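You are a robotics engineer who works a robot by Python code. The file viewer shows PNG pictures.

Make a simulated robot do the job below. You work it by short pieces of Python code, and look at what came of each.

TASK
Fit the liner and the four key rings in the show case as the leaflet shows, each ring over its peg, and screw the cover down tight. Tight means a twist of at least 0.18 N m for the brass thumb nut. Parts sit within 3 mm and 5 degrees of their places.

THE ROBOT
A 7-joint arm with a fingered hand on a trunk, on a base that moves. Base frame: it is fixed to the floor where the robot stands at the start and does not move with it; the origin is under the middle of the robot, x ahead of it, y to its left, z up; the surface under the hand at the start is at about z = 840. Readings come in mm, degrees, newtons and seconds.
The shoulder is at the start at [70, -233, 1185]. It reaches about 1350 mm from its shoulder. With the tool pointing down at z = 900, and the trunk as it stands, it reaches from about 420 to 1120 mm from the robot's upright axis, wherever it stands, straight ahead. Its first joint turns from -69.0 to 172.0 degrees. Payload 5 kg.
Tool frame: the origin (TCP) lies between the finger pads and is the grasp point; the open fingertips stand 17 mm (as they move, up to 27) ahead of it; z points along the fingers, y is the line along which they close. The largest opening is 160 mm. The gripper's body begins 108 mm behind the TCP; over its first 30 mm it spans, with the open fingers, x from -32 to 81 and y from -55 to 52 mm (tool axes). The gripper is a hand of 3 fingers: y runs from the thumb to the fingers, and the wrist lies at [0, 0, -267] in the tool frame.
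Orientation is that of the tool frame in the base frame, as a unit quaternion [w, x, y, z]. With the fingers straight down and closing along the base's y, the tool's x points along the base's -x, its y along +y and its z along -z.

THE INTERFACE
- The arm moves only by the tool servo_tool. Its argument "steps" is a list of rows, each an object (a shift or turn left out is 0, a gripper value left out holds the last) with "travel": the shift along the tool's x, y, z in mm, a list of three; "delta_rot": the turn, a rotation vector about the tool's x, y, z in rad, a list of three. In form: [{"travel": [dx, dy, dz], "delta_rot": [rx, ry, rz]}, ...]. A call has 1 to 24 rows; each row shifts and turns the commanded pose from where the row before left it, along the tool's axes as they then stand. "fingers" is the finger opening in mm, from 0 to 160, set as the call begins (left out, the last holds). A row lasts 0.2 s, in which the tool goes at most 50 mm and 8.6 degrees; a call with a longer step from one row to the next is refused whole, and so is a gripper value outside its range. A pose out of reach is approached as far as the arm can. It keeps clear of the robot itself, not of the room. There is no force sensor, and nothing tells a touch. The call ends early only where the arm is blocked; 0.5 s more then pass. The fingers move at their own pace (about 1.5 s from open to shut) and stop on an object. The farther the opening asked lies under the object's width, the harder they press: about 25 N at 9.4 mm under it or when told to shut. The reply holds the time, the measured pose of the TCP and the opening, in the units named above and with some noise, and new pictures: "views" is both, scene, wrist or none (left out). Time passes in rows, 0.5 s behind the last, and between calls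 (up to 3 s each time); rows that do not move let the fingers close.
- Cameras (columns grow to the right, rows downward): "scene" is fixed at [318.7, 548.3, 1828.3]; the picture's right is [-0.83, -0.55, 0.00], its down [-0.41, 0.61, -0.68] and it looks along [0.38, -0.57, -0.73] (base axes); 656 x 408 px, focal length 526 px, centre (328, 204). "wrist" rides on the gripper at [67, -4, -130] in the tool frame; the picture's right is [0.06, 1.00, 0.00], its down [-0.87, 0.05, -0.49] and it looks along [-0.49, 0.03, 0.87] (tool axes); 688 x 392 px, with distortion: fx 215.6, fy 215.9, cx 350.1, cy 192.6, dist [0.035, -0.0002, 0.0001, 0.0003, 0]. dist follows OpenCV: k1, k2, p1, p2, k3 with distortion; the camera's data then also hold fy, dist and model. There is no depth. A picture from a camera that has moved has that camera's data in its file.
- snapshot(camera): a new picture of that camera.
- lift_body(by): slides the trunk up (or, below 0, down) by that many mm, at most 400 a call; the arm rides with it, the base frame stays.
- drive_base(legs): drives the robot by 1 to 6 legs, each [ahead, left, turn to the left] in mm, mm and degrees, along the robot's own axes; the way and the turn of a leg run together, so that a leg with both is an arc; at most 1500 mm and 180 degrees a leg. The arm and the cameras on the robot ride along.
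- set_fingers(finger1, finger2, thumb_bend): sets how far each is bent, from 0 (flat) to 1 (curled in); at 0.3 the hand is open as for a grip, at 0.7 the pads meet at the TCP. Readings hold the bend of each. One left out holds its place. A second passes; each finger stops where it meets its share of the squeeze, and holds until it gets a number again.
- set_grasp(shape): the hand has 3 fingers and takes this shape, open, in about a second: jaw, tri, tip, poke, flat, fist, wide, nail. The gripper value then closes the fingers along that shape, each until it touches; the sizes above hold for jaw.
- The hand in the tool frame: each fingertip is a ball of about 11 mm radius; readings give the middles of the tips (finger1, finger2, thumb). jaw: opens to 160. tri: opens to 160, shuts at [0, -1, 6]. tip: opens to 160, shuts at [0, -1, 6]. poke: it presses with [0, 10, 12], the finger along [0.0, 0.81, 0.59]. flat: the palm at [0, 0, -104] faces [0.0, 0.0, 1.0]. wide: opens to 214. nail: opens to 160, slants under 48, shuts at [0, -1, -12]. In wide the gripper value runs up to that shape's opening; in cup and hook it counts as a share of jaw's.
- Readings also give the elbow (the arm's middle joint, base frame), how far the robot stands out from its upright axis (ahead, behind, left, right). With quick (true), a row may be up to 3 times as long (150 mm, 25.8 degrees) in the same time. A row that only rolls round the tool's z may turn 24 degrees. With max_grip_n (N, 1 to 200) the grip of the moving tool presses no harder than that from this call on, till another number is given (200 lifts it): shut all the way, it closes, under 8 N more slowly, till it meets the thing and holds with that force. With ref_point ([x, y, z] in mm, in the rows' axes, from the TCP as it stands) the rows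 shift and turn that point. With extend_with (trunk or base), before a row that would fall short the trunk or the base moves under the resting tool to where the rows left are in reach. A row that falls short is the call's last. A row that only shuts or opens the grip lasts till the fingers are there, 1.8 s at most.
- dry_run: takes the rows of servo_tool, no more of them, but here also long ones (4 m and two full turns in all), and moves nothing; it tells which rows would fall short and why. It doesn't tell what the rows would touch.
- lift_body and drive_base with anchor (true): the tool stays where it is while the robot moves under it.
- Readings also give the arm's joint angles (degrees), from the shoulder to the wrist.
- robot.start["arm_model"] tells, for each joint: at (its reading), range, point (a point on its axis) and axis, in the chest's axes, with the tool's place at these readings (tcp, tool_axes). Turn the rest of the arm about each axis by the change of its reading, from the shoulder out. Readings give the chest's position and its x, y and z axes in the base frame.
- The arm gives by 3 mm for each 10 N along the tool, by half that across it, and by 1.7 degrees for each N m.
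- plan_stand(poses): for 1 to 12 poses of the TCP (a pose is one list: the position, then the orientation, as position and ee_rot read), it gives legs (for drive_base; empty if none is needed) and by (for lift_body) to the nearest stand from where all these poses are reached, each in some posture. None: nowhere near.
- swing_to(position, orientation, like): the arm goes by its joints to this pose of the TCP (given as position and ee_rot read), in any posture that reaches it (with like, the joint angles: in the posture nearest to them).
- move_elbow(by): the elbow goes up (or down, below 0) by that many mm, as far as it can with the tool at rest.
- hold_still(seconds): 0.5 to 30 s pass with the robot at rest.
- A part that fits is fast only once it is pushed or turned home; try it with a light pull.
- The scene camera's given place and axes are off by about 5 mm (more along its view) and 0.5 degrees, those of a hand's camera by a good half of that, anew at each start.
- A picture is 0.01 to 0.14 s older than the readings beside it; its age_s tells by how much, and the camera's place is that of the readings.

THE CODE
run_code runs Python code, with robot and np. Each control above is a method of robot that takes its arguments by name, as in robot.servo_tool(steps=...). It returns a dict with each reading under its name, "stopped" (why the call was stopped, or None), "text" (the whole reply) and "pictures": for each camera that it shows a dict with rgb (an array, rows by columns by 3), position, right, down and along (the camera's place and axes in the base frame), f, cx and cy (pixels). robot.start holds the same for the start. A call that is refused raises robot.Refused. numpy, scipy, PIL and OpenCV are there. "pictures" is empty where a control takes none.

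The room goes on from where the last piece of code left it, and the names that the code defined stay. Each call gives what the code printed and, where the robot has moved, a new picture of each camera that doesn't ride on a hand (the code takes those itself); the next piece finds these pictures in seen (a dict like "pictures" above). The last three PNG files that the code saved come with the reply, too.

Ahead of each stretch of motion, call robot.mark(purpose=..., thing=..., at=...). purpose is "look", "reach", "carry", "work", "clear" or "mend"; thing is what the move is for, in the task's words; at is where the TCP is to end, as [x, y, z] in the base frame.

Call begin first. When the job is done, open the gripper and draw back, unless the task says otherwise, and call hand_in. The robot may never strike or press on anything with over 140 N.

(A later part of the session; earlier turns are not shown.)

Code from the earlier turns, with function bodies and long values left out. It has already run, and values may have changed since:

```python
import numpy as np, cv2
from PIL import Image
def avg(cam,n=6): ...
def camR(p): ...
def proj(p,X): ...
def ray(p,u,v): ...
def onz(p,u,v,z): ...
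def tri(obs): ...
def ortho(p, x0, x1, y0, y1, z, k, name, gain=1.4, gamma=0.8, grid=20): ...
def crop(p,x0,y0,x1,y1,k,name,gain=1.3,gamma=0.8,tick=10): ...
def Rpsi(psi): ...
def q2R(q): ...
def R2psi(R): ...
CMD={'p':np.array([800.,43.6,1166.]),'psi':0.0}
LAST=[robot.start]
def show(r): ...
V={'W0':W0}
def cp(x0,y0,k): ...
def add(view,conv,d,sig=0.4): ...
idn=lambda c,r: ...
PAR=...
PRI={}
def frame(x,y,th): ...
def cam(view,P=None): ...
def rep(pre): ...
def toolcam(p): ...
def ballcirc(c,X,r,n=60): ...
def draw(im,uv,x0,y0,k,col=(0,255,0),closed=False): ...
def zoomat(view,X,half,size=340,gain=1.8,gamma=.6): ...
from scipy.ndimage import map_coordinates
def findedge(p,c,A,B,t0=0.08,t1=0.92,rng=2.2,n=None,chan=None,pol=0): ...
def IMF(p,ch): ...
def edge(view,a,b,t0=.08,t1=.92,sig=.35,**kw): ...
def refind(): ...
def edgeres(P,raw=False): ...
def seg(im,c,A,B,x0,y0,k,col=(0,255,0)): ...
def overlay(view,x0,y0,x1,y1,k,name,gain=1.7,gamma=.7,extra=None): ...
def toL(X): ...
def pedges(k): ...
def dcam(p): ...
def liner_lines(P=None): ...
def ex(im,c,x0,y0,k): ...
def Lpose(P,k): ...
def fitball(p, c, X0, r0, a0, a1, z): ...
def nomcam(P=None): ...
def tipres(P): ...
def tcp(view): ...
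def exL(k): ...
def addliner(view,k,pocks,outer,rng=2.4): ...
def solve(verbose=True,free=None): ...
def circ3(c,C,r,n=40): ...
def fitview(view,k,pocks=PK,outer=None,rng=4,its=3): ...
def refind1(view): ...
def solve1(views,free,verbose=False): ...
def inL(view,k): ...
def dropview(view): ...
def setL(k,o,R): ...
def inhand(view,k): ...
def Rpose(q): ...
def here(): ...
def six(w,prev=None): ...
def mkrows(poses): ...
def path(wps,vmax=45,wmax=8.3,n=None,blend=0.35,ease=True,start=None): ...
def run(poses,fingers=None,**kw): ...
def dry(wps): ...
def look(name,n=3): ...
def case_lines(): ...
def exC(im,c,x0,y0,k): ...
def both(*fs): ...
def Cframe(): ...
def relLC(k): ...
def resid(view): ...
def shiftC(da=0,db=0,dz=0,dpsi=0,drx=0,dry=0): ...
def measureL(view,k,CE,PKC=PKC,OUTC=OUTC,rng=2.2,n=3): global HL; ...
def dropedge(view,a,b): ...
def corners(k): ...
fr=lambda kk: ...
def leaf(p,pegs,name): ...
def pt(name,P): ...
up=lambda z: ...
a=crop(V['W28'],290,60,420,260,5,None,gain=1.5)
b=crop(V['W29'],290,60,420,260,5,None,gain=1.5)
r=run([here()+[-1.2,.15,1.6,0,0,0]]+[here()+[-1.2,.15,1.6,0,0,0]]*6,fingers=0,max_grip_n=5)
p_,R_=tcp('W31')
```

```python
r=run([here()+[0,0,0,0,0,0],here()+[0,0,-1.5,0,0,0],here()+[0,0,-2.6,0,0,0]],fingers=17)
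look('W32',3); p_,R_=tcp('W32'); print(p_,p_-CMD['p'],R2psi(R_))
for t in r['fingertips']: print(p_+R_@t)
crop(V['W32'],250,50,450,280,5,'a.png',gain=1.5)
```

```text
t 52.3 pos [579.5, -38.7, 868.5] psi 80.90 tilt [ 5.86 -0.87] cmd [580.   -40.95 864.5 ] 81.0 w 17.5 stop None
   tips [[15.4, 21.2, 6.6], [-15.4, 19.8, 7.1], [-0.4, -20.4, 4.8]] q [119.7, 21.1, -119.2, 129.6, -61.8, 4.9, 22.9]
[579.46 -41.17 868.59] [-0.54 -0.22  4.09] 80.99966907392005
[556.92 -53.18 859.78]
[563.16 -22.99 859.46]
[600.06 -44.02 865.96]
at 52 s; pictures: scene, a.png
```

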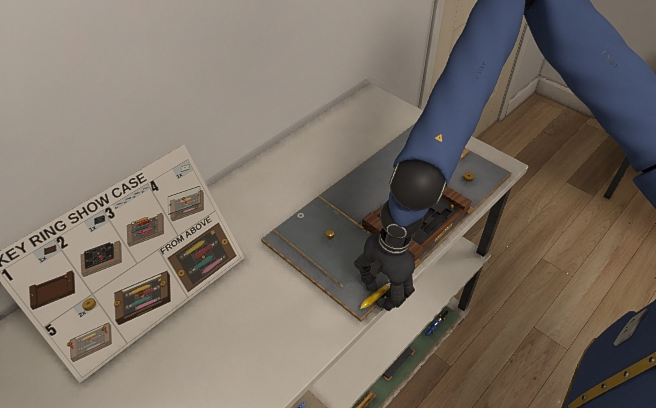

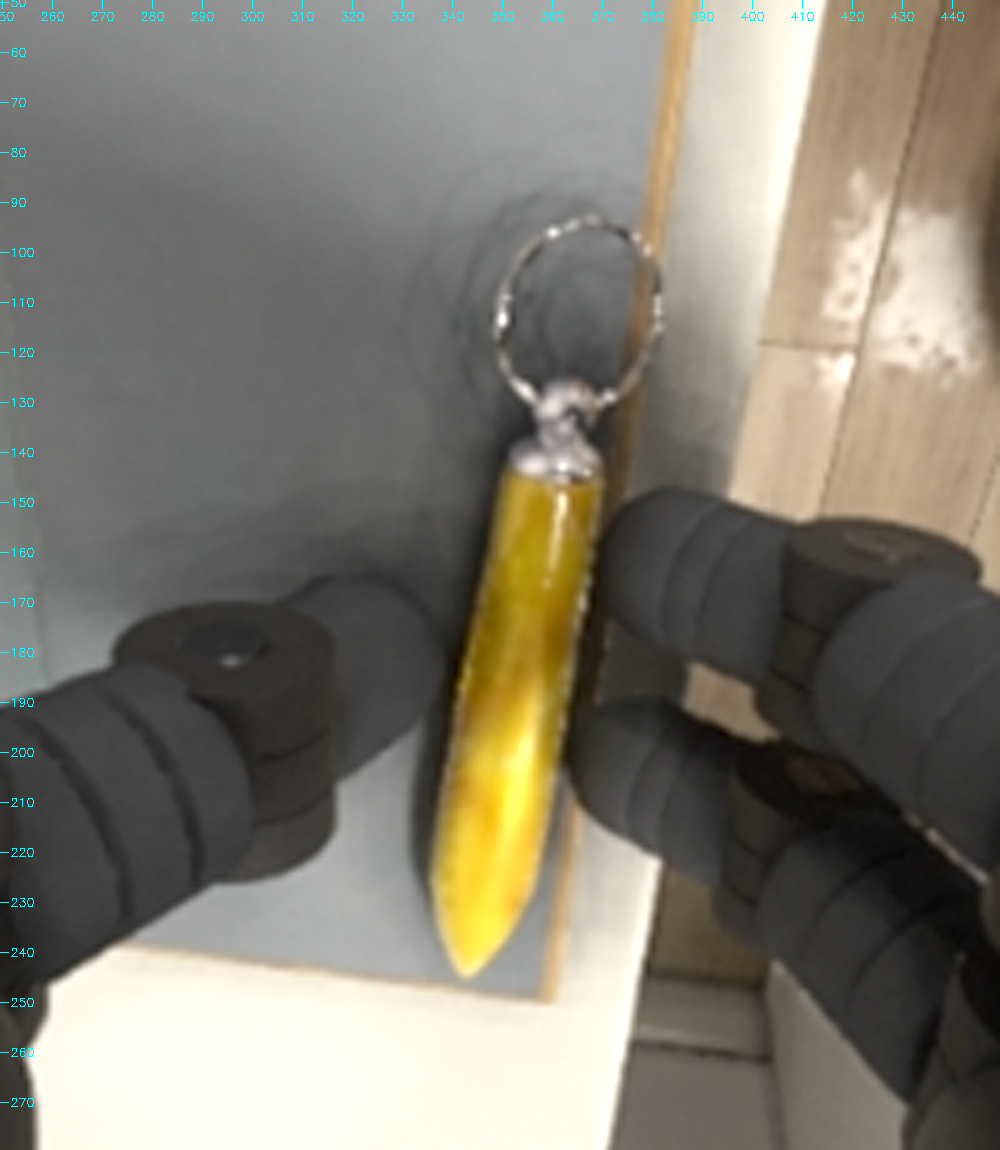

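```python
r=run([here()+[0,0,-1.9,0,0,0]])
r=run([here()],fingers=0,max_grip_n=5)
look('W33',3); p_,R_=tcp('W33'); print(p_,p_-CMD['p'],R2psi(R_))
for t in r['fingertips']: print(p_+R_@t)
crop(V['W33'],250,50,450,280,5,'a.png',gain=1.5)
```

```text
t 53.0 pos [579.0, -38.5, 868.6] psi 80.97 tilt [ 6.34 -0.91] cmd [580.   -40.95 862.6 ] 81.0 w 16.7 stop None
   tips [[15.4, 21.2, 6.6], [-15.4, 19.8, 7.1], [-0.4, -20.4, 4.8]] q [119.7, 20.9, -119.2, 129.8, -62.0, 4.6, 23.3]
t 53.7 pos [581.9, -39.1, 869.5] psi 80.81 tilt [ 6.5  -0.93] cmd [580.   -40.95 862.6 ] 81.0 w 10.4 stop None
   tips [[15.4, 21.2, 6.6], [-15.4, 19.8, 7.1], [0.4, -17.1, 5.7]] q [119.8, 21.0, -119.2, 129.7, -62.0, 4.6, 23.2]
[581.66 -40.76 870.57] [1.66 0.19 7.97] 80.9154692816882
[559.16 -52.77 861.64]
[565.46 -22.59 861.25]
[599.01 -43.95 866.84]
at 54 s; pictures: scene, a.png
```

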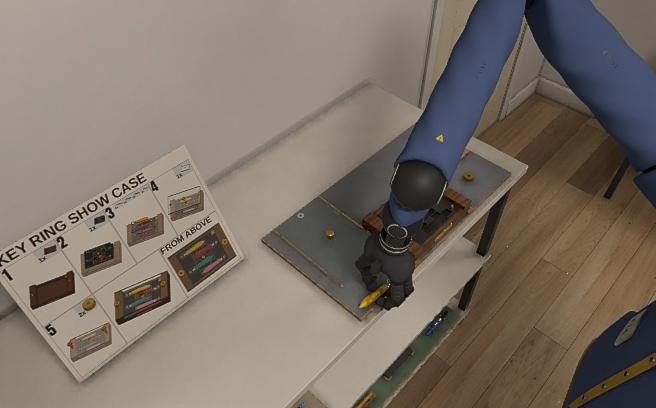

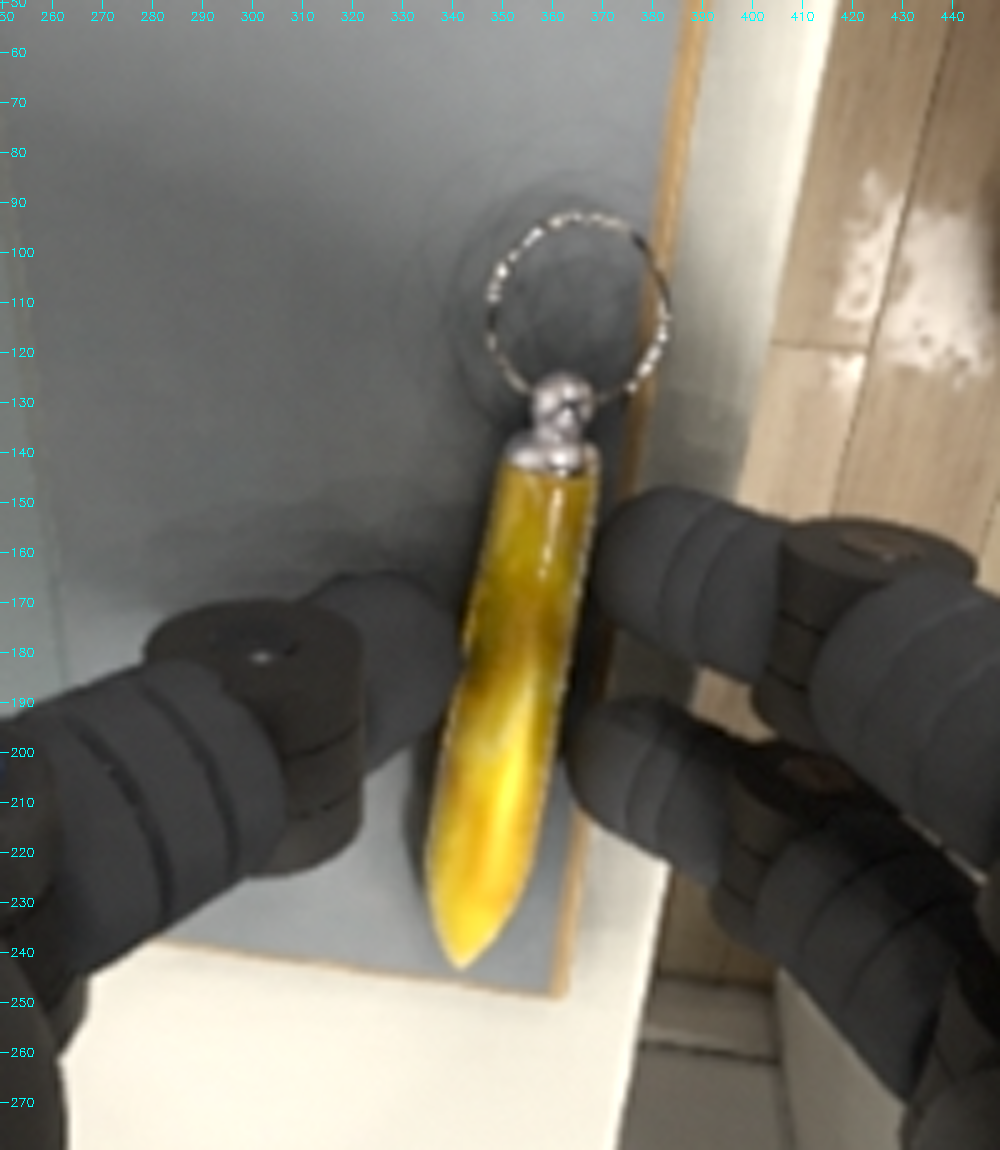

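```python
h=here(); r=run([h+[0,0,2.5,0,0,0]]+[h+[0,0,4.6,0,0,0]]*4)
look('W34',3); p_,R_=tcp('W34'); print(p_,p_-CMD['p'],R2psi(R_))
for t in r['fingertips']: print(p_+R_@t)
crop(V['W34'],250,50,450,280,5,'a.png',gain=1.5)
```

```text
t 54.8 pos [578.6, -38.4, 869.6] psi 80.90 tilt [ 5.7  -0.86] cmd [580.   -40.95 867.2 ] 81.0 w 8.4 stop None
   tips [[15.3, 18.8, 6.1], [-15.5, 19.1, 6.8], [-0.2, -13.1, 4.9]] q [119.8, 21.2, -119.0, 129.6, -62.0, 5.2, 23.0]
[579.44 -39.68 870.46] [-0.56  1.27  3.26] 81.00994036543129
[559.21 -51.97 862.44]
[563.8  -21.52 861.7 ]
[592.85 -41.6  866.96]
at 55 s; pictures: scene, a.png
```

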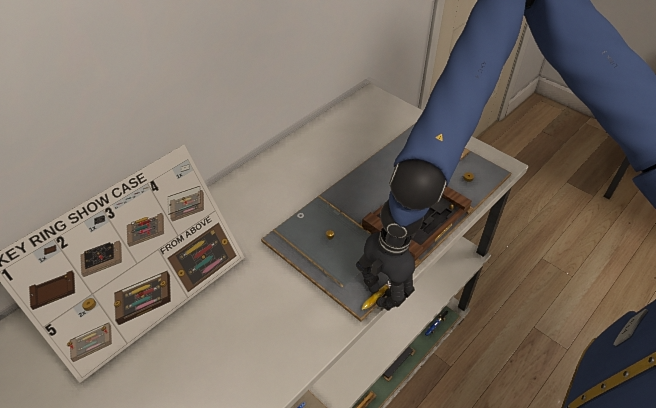

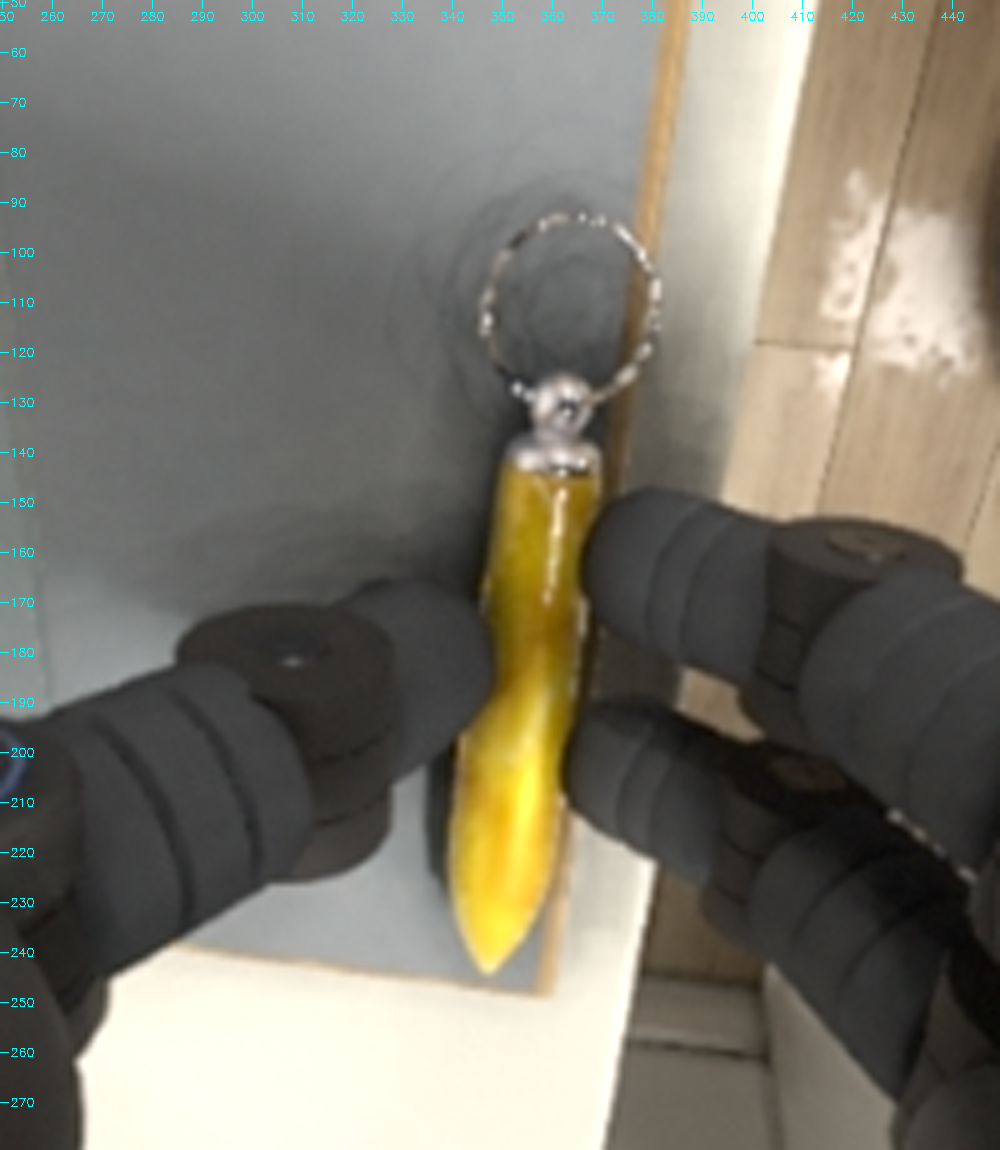

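```python
robot.mark(purpose='carry',thing='yellow key ring',at=[668,-274,892])
h=here(); r=run([h+[0,0,4,0,0,0],h+[1,0,8,0,0,0],h+[5,-.7,11,0,0,0],h+[10,-1.5,12,0,0,0]])
look('W35',3); p_,R_=tcp('W35'); print(p_,p_-CMD['p'],R2psi(R_))
a=crop(V['W34'],290,60,420,260,5,None,gain=1.5); b=crop(V['W35'],290,60,420,260,5,None,gain=1.5)
Image.fromarray(np.hstack([a,b])).save('a.png')
```

```text
t 56.0 pos [589.5, -39.6, 880.1] psi 80.90 tilt [ 5.7  -0.86] cmd [590.   -42.45 879.2 ] 81.0 w 8.8 stop None
   tips [[15.5, 17.8, 5.5], [-14.8, 18.1, 5.6], [-0.2, -13.1, 4.9]] q [120.4, 21.8, -118.6, 128.6, -62.5, 6.6, 21.6]
[590.28 -41.21 880.49] [0.28 1.24 1.29] 81.00429353515979
at 56 s; pictures: scene, a.png
```

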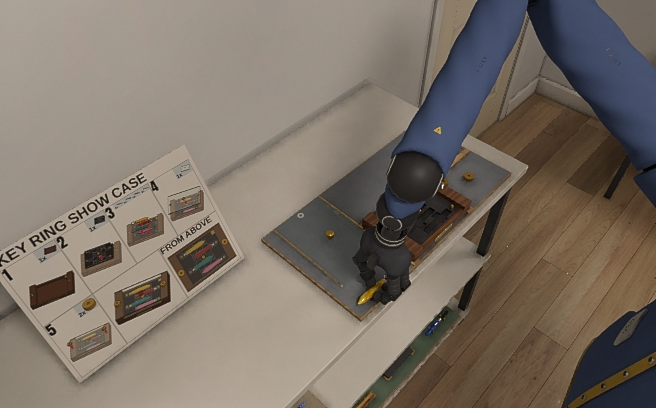

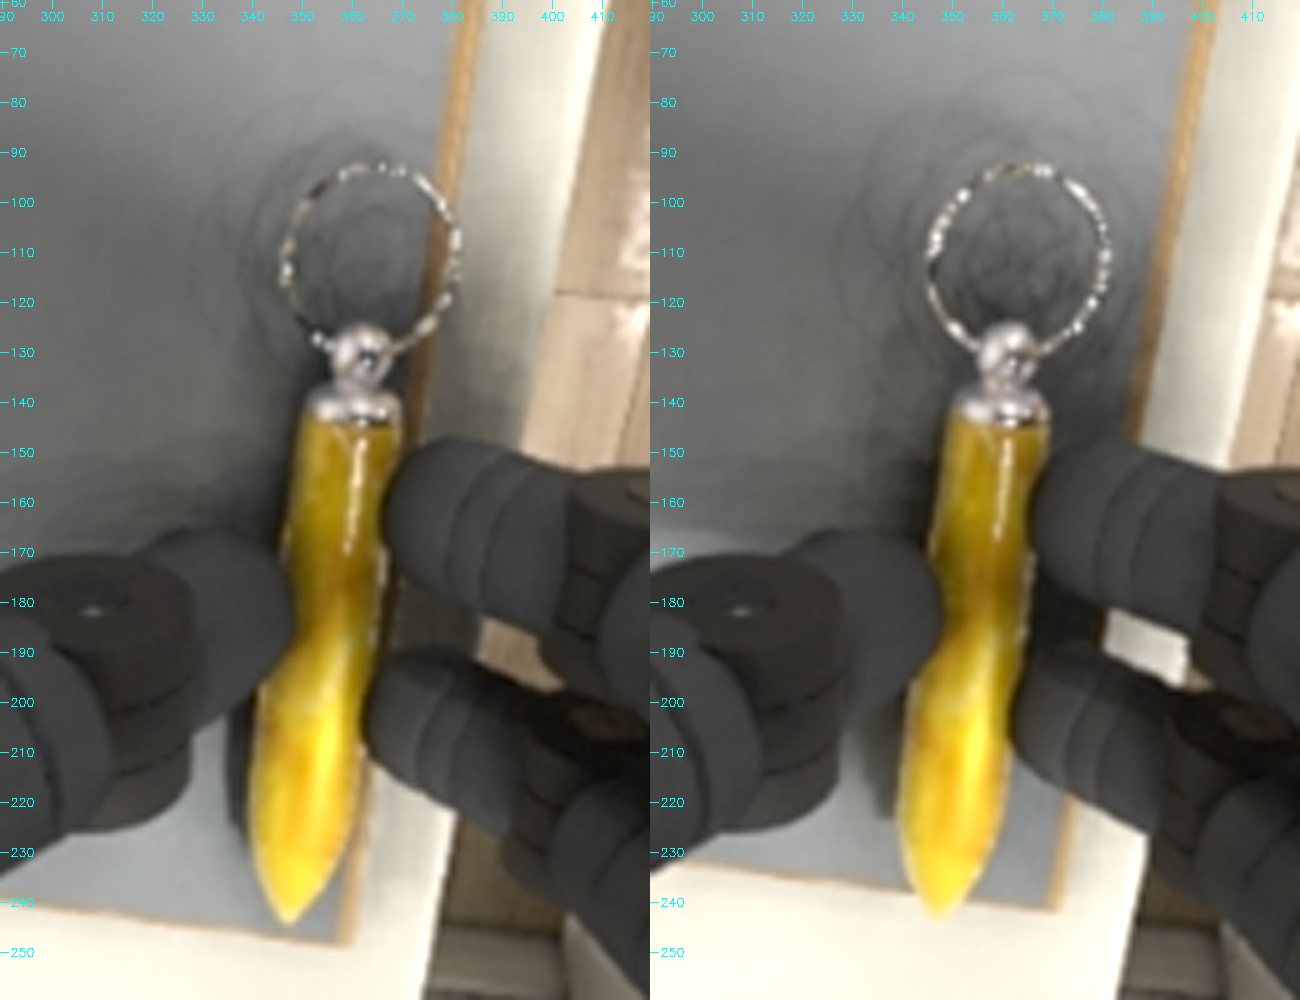

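```python
r=robot.hold_still(seconds=1.0); LAST.append(r); show(r)
look('W36',3)
a=crop(V['W35'],325,80,395,255,7,None,gain=1.5); b=crop(V['W36'],325,80,395,255,7,None,gain=1.5)
Image.fromarray(np.hstack([a,b])).save('a.png')
```

```text
t 57.0 pos [589.2, -39.6, 880.1] psi 80.90 tilt [ 5.7  -0.86] cmd [590.   -42.45 879.2 ] 81.0 w 8.8 stop None
   tips [[15.5, 17.8, 5.5], [-14.8, 18.1, 5.6], [-0.2, -13.1, 4.9]] q [120.4, 21.7, -118.6, 128.6, -62.4, 6.6, 21.7]
at 57 s; pictures: scene, a.png
```

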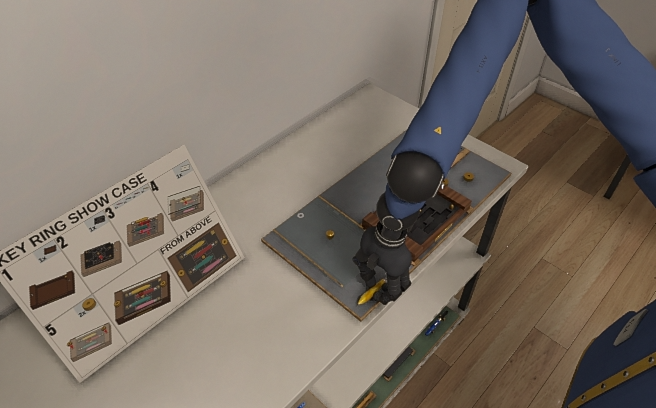

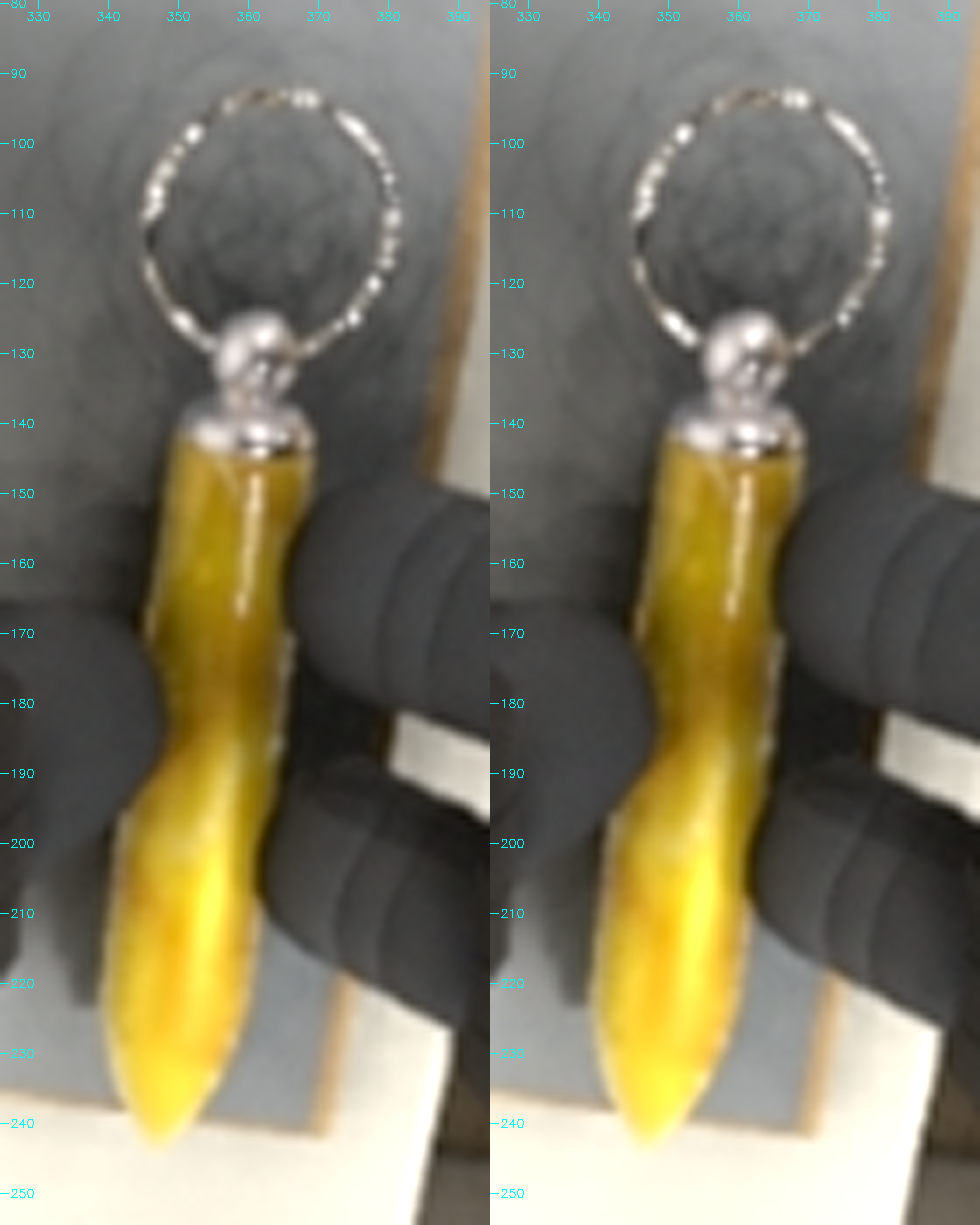

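```python
nc=nomcam()
c=cam('W26'); f=cp(250,30,5)
for z in(857.5,859.5):
    T,B,RF=[onz(c,*f(*q),z) for q in((490,926),(521,431),(531,276))]; print(z,np.linalg.norm(T-B),np.linalg.norm(T-RF))
c=cam('W30'); f=cp(250,50,5)
for z in(857.5,859.5):
    T,B,RF=[onz(c,*f(*q),z) for q in((405,969),(434,384),(444,196))]; print(z,np.linalg.norm(T-B),np.linalg.norm(T-RF))
for z in(10,12,14):
    T,B,RF=[onz(nc,*q,z) for q in((347.2,243.3),(360.7,130.3),(364.5,93.3))]; print(z,T,B,RF,np.linalg.norm(T-B),np.linalg.norm(T-RF),np.degrees(np.arctan2(*(B-T)[1::-1])))
def placepose(key,Bt,yaw,zaxis,psi_base,tilt=(0,0)):
    # Bt: ball centre in tool, yaw: direction of tip->ball in the tool's xy (deg)
    b,s={'Y':(51.1,-1),'R':(19.0,1),'T':(-19.0,-1),'P':(-51.1,1)}[key]
    o,R=Lpose(PAR,'@11'); tgt=o+R@[s*57.0,b,0]; tgt[2]=zaxis
    psi=psi_base+PAR['Cth']+yaw
    q=np.r_[0,0,0,psi,tilt]; q[:3]=tgt-Rpose(q)@Bt; return q
T,B=[onz(nc,*q,12) for q in((347.2,243.3),(360.7,130.3))]; yaw=np.degrees(np.arctan2(*(B-T)[1::-1]))
Q=placepose('Y',B,yaw,880,-90); print(Q)
ps=path([(596,-52,935,72,3,0),(Q[0]-4,Q[1]+15,940,Q[3]+12,0,0),(Q[0],Q[1],912,Q[3],0,0)],blend=.3,vmax=32,wmax=8.45)
print(len(ps)); print(robot.dry_run(steps=mkrows(ps[:24]))['text']); dry([ps[12],ps[-1],Q])
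```

```text
857.5 94.09053698695294 115.43276113067256
859.5 93.02153082756759 114.12127608026142
857.5 94.7542834699057 115.22910510273546
859.5 93.32807990201363 113.49472271067475
10 [-57.94   0.45  10.  ] [34.27  3.59 10.  ] [54.8   3.92 10.  ] 92.26745070261478 112.79954816150389 1.9479400914304184
12 [-59.79   0.53  12.  ] [33.8   3.71 12.  ] [54.64  4.06 12.  ] 93.64105829571118 114.47882199721303 1.9479400914304184
14 [-61.63   0.61  14.  ] [33.33  3.84 14.  ] [54.47  4.19 14.  ] 95.01466588880756 116.15809583292216 1.9479400914304184
[ 665.52 -272.76  892.    -97.98    0.      0.  ]
23
every row is in reach
fingertips at the last pose, as now bent (base frame): [[684.0, -259.0, 908.0], [680.0, -288.0, 908.0], [651.0, -269.0, 909.0]]
every row is in reach
at 57 s; pictures: scene
```

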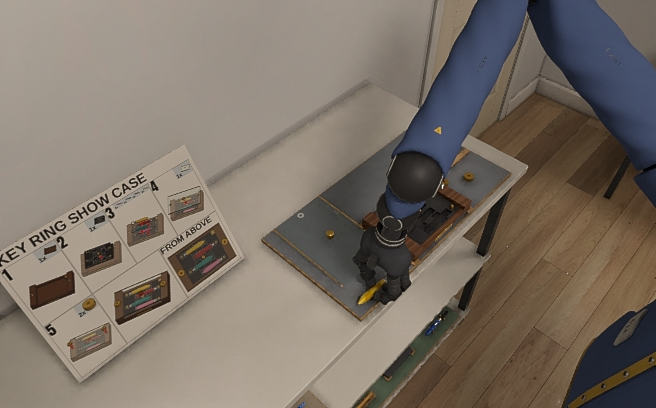

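```python
robot.mark(purpose='carry',thing='yellow key ring',at=[665,-273,892])
ps=path([(596,-52,935,72,3,0),(Q[0]-4,Q[1]+15,940,Q[3]+12,0,0),(Q[0],Q[1]-.5,906,Q[3],0,0)],blend=.3,vmax=32,wmax=8.45)
r=run(ps)
look('W37',3)
overlay('W37',230,0,490,290,5,'a.png',gain=1.8,extra=both(exL('@11'),exC))
```

```text
t 62.1 pos [665.6, -272.2, 906.1] psi -98.11 tilt [-0.17 -0.15] cmd [ 665.52 -273.26  906.  ] -97.98 w 8.8 stop None
   tips [[15.5, 17.8, 5.5], [-14.8, 18.1, 5.6], [-0.2, -13.1, 4.9]] q [119.4, 46.5, -118.9, 119.0, -74.7, 13.9, 167.4]
at 62 s; pictures: scene, a.png
```

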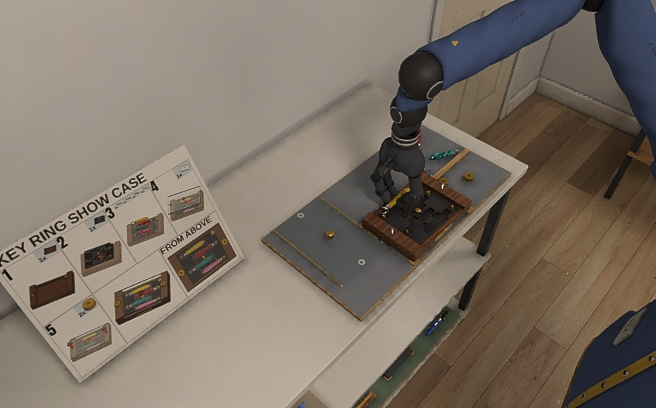

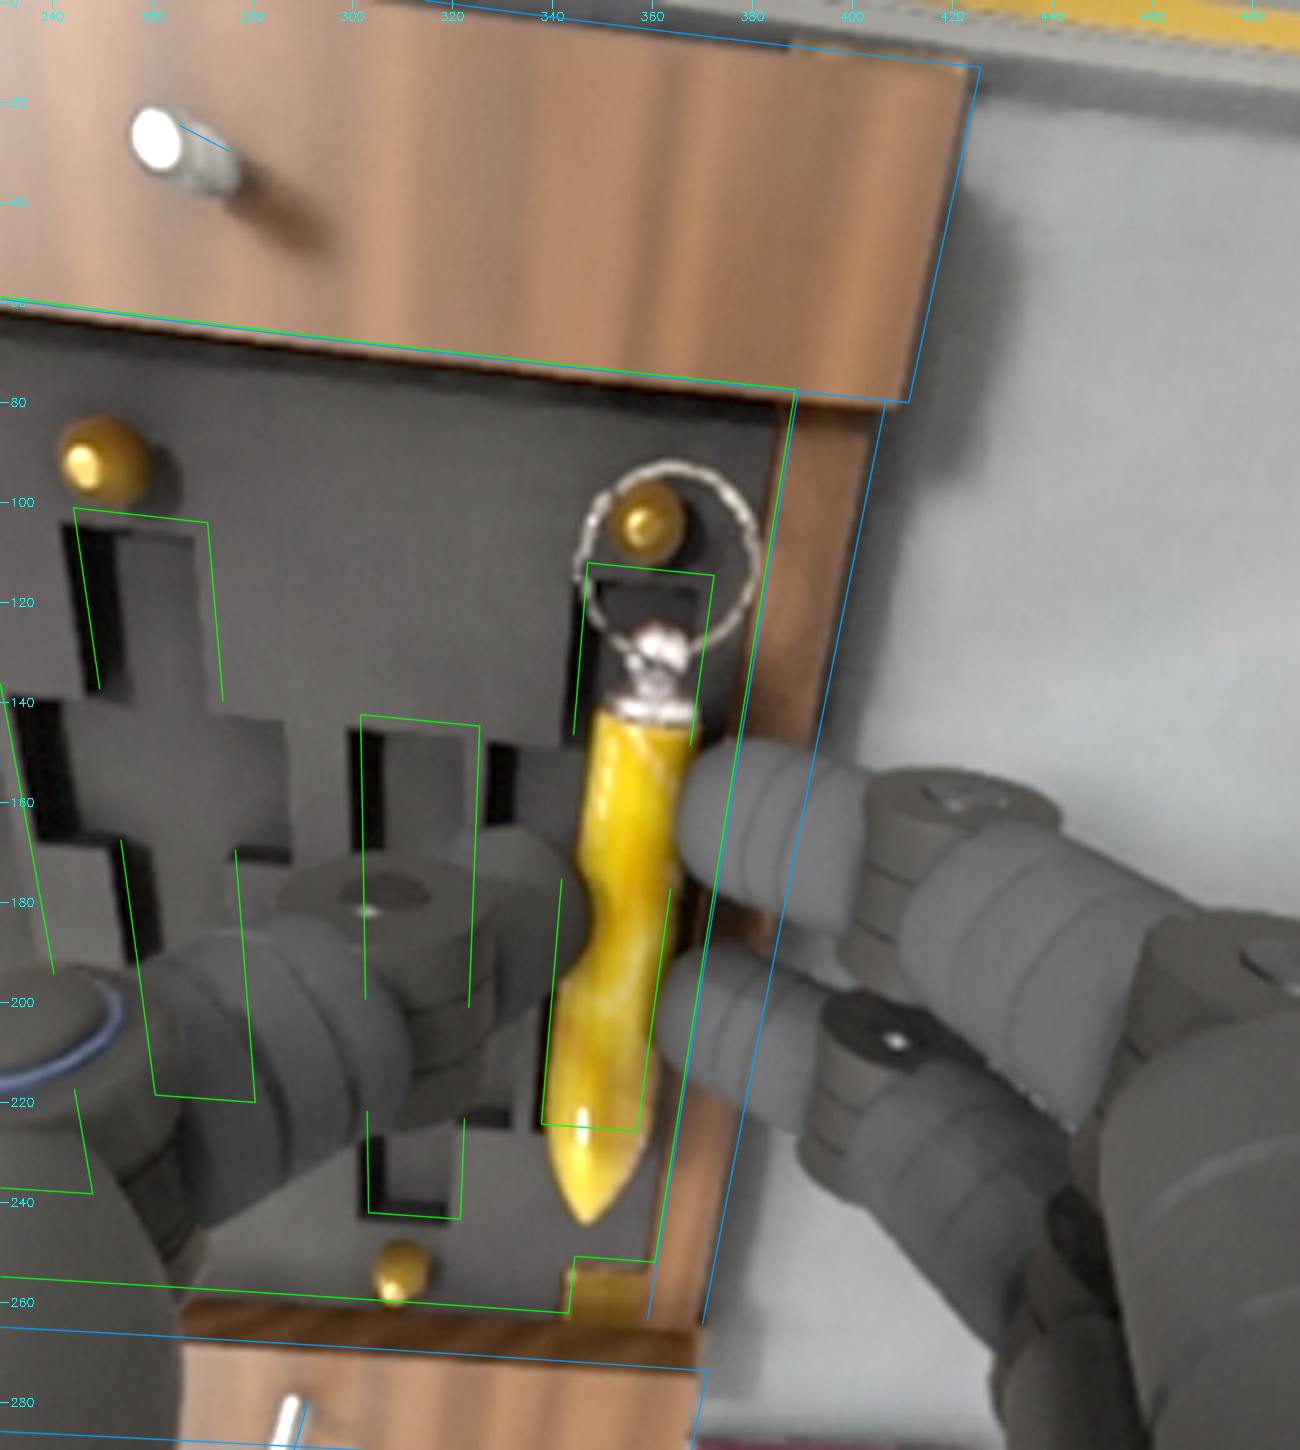

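```python
from scipy.ndimage import gaussian_filter
def static_edges(pockets='YRTP'):
    E=[]
    for s in '+-':
        E+=[('C_%si-o_b'%s,'C_%si+o_b'%s,4),('C_%so-o_b'%s,'C_%so+o_b'%s,4),('C_%si-o_b'%s,'C_%so-o_b'%s,1),('C_%si+o_b'%s,'C_%so+o_b'%s,1),('C_-i%so_r'%s,'C_+i%so_r'%s,5),('C_-i%si_r'%s,'C_+i%si_r'%s,5)]
    for k in pockets: E+=[(a+'@11',b+'@11',1) for a,b in pedges(k).values()]
    out=[]
    for a,b,n in E:
        for i in range(n): out.append((a,b,(i+.15)/n,(i+.85)/n))
    return out
def register(view,pockets='YRTP',mask=None,E=None,span=3.5,verbose=True):
    dropview(view); p=V[view]; E=E or static_edges(pockets)
    g=[(gaussian_filter(p['rgb'][...,c],.8,order=(0,1)),gaussian_filter(p['rgb'][...,c],.8,order=(1,0))) for c in range(3)]
    X=[];D=[]
    for a,b,t0,t1 in E:
        A,B=pt(a,PAR),pt(b,PAR)
        for t in np.linspace(t0,t1,5): X.append(A+(B-A)*t); D.append((B-A)/np.linalg.norm(B-A))
    X=np.array(X);D=np.array(D); c=cam(view); uv=proj(c,X); d=proj(c,X+D*.1)-uv; d/=np.linalg.norm(d,axis=1)[:,None]; nn=np.c_[-d[:,1],d[:,0]]
    ok=(uv[:,0]>8)&(uv[:,0]<680)&(uv[:,1]>6)&(uv[:,1]<375)&(((X-c['position'])@c['along'])>30)
    if mask: ok&=~mask(uv)
    X=X[ok];nn=nn[ok]; best=(-1,None); rg=np.arange(-span,span+.01,.5)
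    for dx in rg:
        for dy in rg:
            for dz in np.arange(-3,3.01,1):
                q=proj(c,X-[dx,dy,dz]); m=0
                for gx,gy in g: m=m+(map_coordinates(gx,[q[:,1],q[:,0]],order=1)*nn[:,0]+map_coordinates(gy,[q[:,1],q[:,0]],order=1)*nn[:,1])**2
                s=np.minimum(np.sqrt(m),12).sum()
                if s>best[0]: best=(s,np.array([dx,dy,dz]))
    dd=camR(c)@best[1]
    for i in range(3): PAR[view+'_%d'%i]=dd[i]
    c=cam(view)
    for a,b,t0,t1 in E:
        A,B=pt(a,PAR),pt(b,PAR); P3=np.linspace(A+(B-A)*t0,A+(B-A)*t1,5); q=proj(c,P3)
        if not((q[:,0]>5)&(q[:,0]<682)&(q[:,1]>4)&(q[:,1]<375)).all() or (mask and mask(q).any()) or ((P3-c['position'])@c['along']<30).any(): continue
        o=findedge(p,c,A,B,t0,t1,rng=1.5); n=int(np.clip(np.linalg.norm(q[0]-q[-1])/5,2,14))
        if len(o)>=max(2,.8*n):
            e=np.array([(proj(c,A+(B-A)*x[0])-x[1])@x[2] for x in o])
            if e.std()<.3 and min(x[3] for x in o)>5: edge(view,a,b,t0,t1,rng=1.5)
    for i in range(6): PRI[view+'_%d'%i]=(0,(1.5,.13)[i>2])
    for it in range(2): refind1(view); solve1(view,lambda k:k.startswith(view+'_'))
    es=[e.mean() for v,a,b,e in edgeres(PAR,True) if v==view]
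    p_,R_=tcp(view)
    if verbose: print(view,'coarse',best[1],'edges',len(es),'rms %.2f'%np.sqrt(np.mean(np.square(es))),'tcp',p_,'off',p_-p['cmd'][:3],'psi %.2f'%R2psi(R_))
def handmask(wide=0):
    th=np.array([(0,392),(80,392),(175,235),(215,190),(270,165),(335-wide,158),(352-wide,175),(345-wide,210),(325-wide,235),(275,270),(275,392)],np.float32)
    fi=np.array([(358+wide,150),(380+wide,143),(445,148),(500,178),(580,215),(688,392),(420,392),(420,290),(385+wide,240),(355+wide,215)],np.float32)
    def m(uv): return np.array([cv2.pointPolygonTest(th,(float(u),float(v)),False)>=0 or cv2.pointPolygonTest(fi,(float(u),float(v)),False)>=0 for u,v in uv])
    return m
def heldmask(uv): return handmask()(uv)|((uv[:,0]>336)&(uv[:,0]<373)&(uv[:,1]>118)&(uv[:,1]<256))
def keyrel(view,key,Bt,Tt):
    b,s={'Y':(51.1,-1),'R':(19.0,1),'T':(-19.0,-1),'P':(-51.1,1)}[key]
    p_,R_=tcp(view); o,R=Lpose(PAR,'@11'); Bc=R.T@(p_+R_@Bt-o); Tc=R.T@(p_+R_@Tt-o); d=(Bc-Tc)*s
    yaw=np.degrees(np.arctan2(d[1],d[0])); G=R.T@(p_+R_@(Bt+(Tt-Bt)*Bt[0]/(Bt[0]-Tt[0]))-o)
    print('ball',Bc,'tip',Tc,'yaw %.2f'%yaw,'-> da %.2f db %.2f'%(s*57-Bc[0],b-G[1]),'tcp above liner %.2f'%(p_[2]-o[2]))
    return s*57-Bc[0],b-G[1],-yaw
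register('W37',mask=heldmask)
corr=keyrel('W37','Y',B,T)
overlay('W37',130,0,490,320,4,'a.png',gain=1.8)
```

```text
W37 coarse [ 2.  1. -1.] edges 20 rms 0.50 tcp [ 667.51 -273.64  905.48] off [ 2.   -0.38 -0.52] psi -98.13
ball [-56.36  53.26  21.81] tip [37.28 53.05 21.62] yaw -0.12 -> da -0.64 db -2.08 tcp above liner 33.73
at 62 s; pictures: a.png
```

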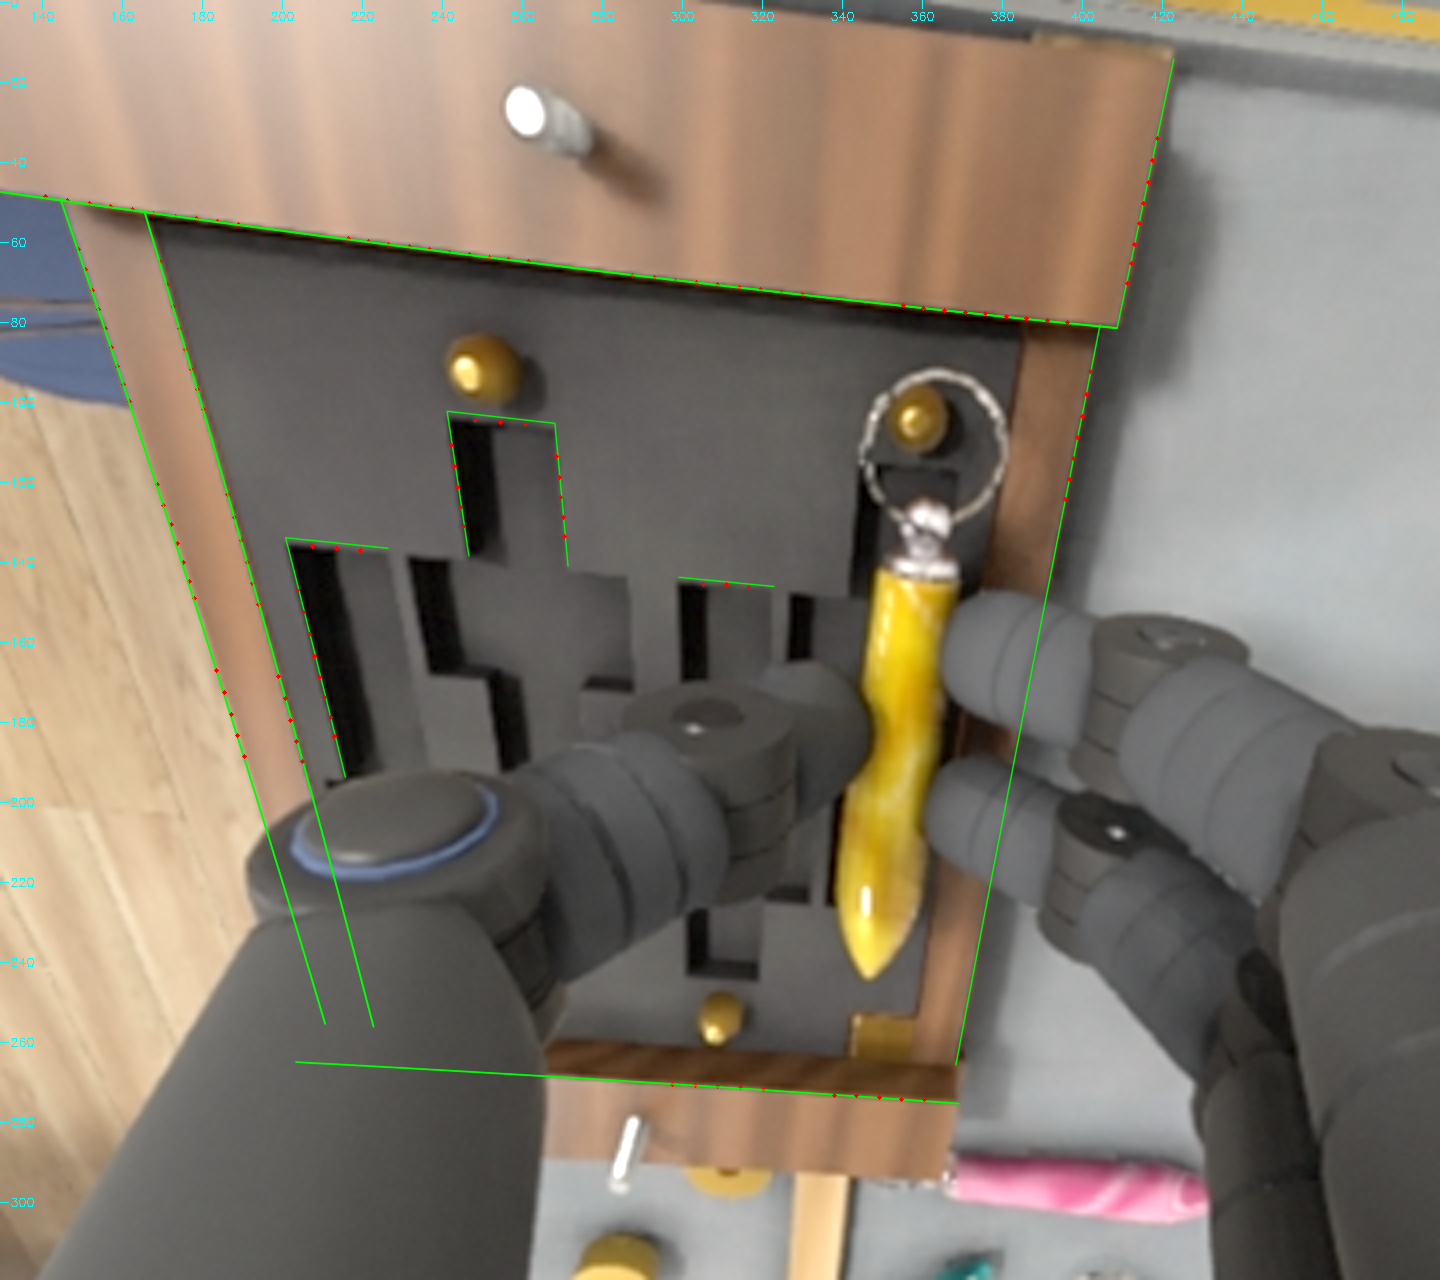

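```python
solve1(['W25','W37'],lambda k:k in('Lx@11','Ly@11','Lth@11','Lz@11','Lta@11','Ltb@11') or k.startswith(('W25_','W37_'))); relLC('@11')
corr=keyrel('W37','Y',B,T)
da,db=corr[0]-.4,corr[1]
r=run([shiftC(da*.8,db*.8,-3,corr[2]),shiftC(da,db,-8.5,corr[2]),shiftC(da,db,-12.5,corr[2])])
look('W38',3); register('W38',mask=heldmask); corr=keyrel('W38','Y',B,T)
overlay('W38',260,60,450,280,6,'a.png',gain=1.8)
```

```text
liner in case: a,b,z [  0.42  -0.1  872.14] yaw 0.04 ta 0.12 tb 0.12
ball [-56.64  53.2   21.44] tip [37.   52.88 21.35] yaw -0.20 -> da -0.36 db -1.98 tcp above liner 33.49
t 63.1 pos [662.8, -270.0, 894.6] psi -98.03 tilt [-0.17 -0.15] cmd [ 663.69 -272.17  893.5 ] -97.79 w 8.8 stop None
   tips [[15.5, 17.8, 5.5], [-14.8, 18.1, 5.6], [-0.2, -13.1, 4.9]] q [118.7, 46.4, -119.6, 119.5, -73.8, 12.8, 167.9]
W38 coarse [0. 0. 0.] edges 26 rms 0.22 tcp [ 663.38 -272.36  894.14] off [-0.31 -0.18  0.64] psi -97.94
ball [-57.26  48.93   9.92] tip [36.38 48.94  9.93] yaw 0.01 -> da 0.26 db 2.17 tcp above liner 22.00
at 63 s; pictures: scene, a.png
```

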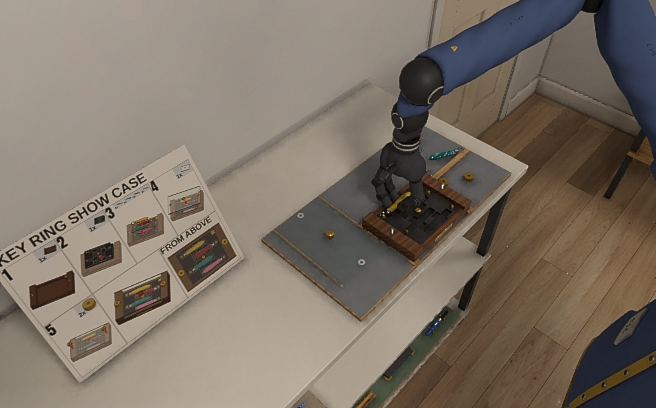

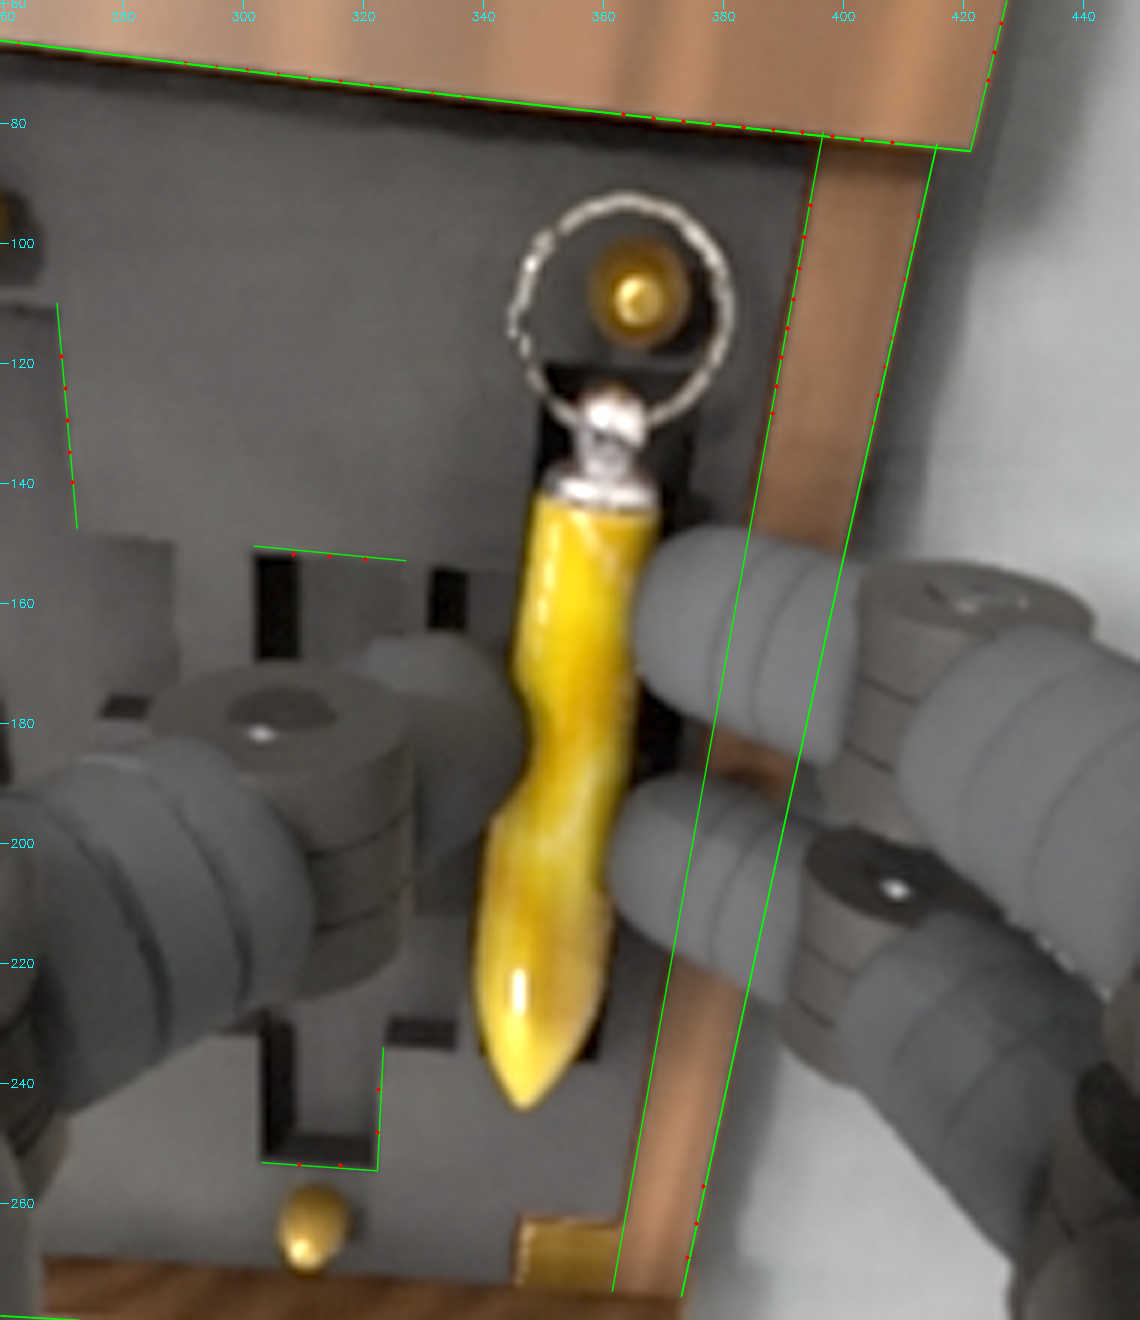

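```python
r=run([shiftC(0,1.7,-1.6)])
look('W39',3); register('W39',mask=heldmask); corr=keyrel('W39','Y',B,T)
overlay('W39',260,60,450,280,5,'a.png',gain=1.8)
```

```text
t 63.7 pos [663.4, -270.9, 892.7] psi -98.03 tilt [-0.17 -0.15] cmd [ 665.37 -272.47  891.9 ] -97.79 w 8.8 stop None
   tips [[15.5, 17.8, 5.5], [-14.8, 18.1, 5.6], [-0.2, -13.1, 4.9]] q [118.6, 46.4, -119.7, 119.4, -73.7, 12.7, 167.7]
W39 coarse [ 1.  -0.5 -1. ] edges 25 rms 0.22 tcp [ 664.59 -272.66  893.  ] off [-0.78 -0.2   1.1 ] psi -97.92
ball [-57.16  50.15   8.77] tip [36.48 50.2   8.79] yaw 0.03 -> da 0.16 db 0.93 tcp above liner 20.85
at 64 s; pictures: scene, a.png
```

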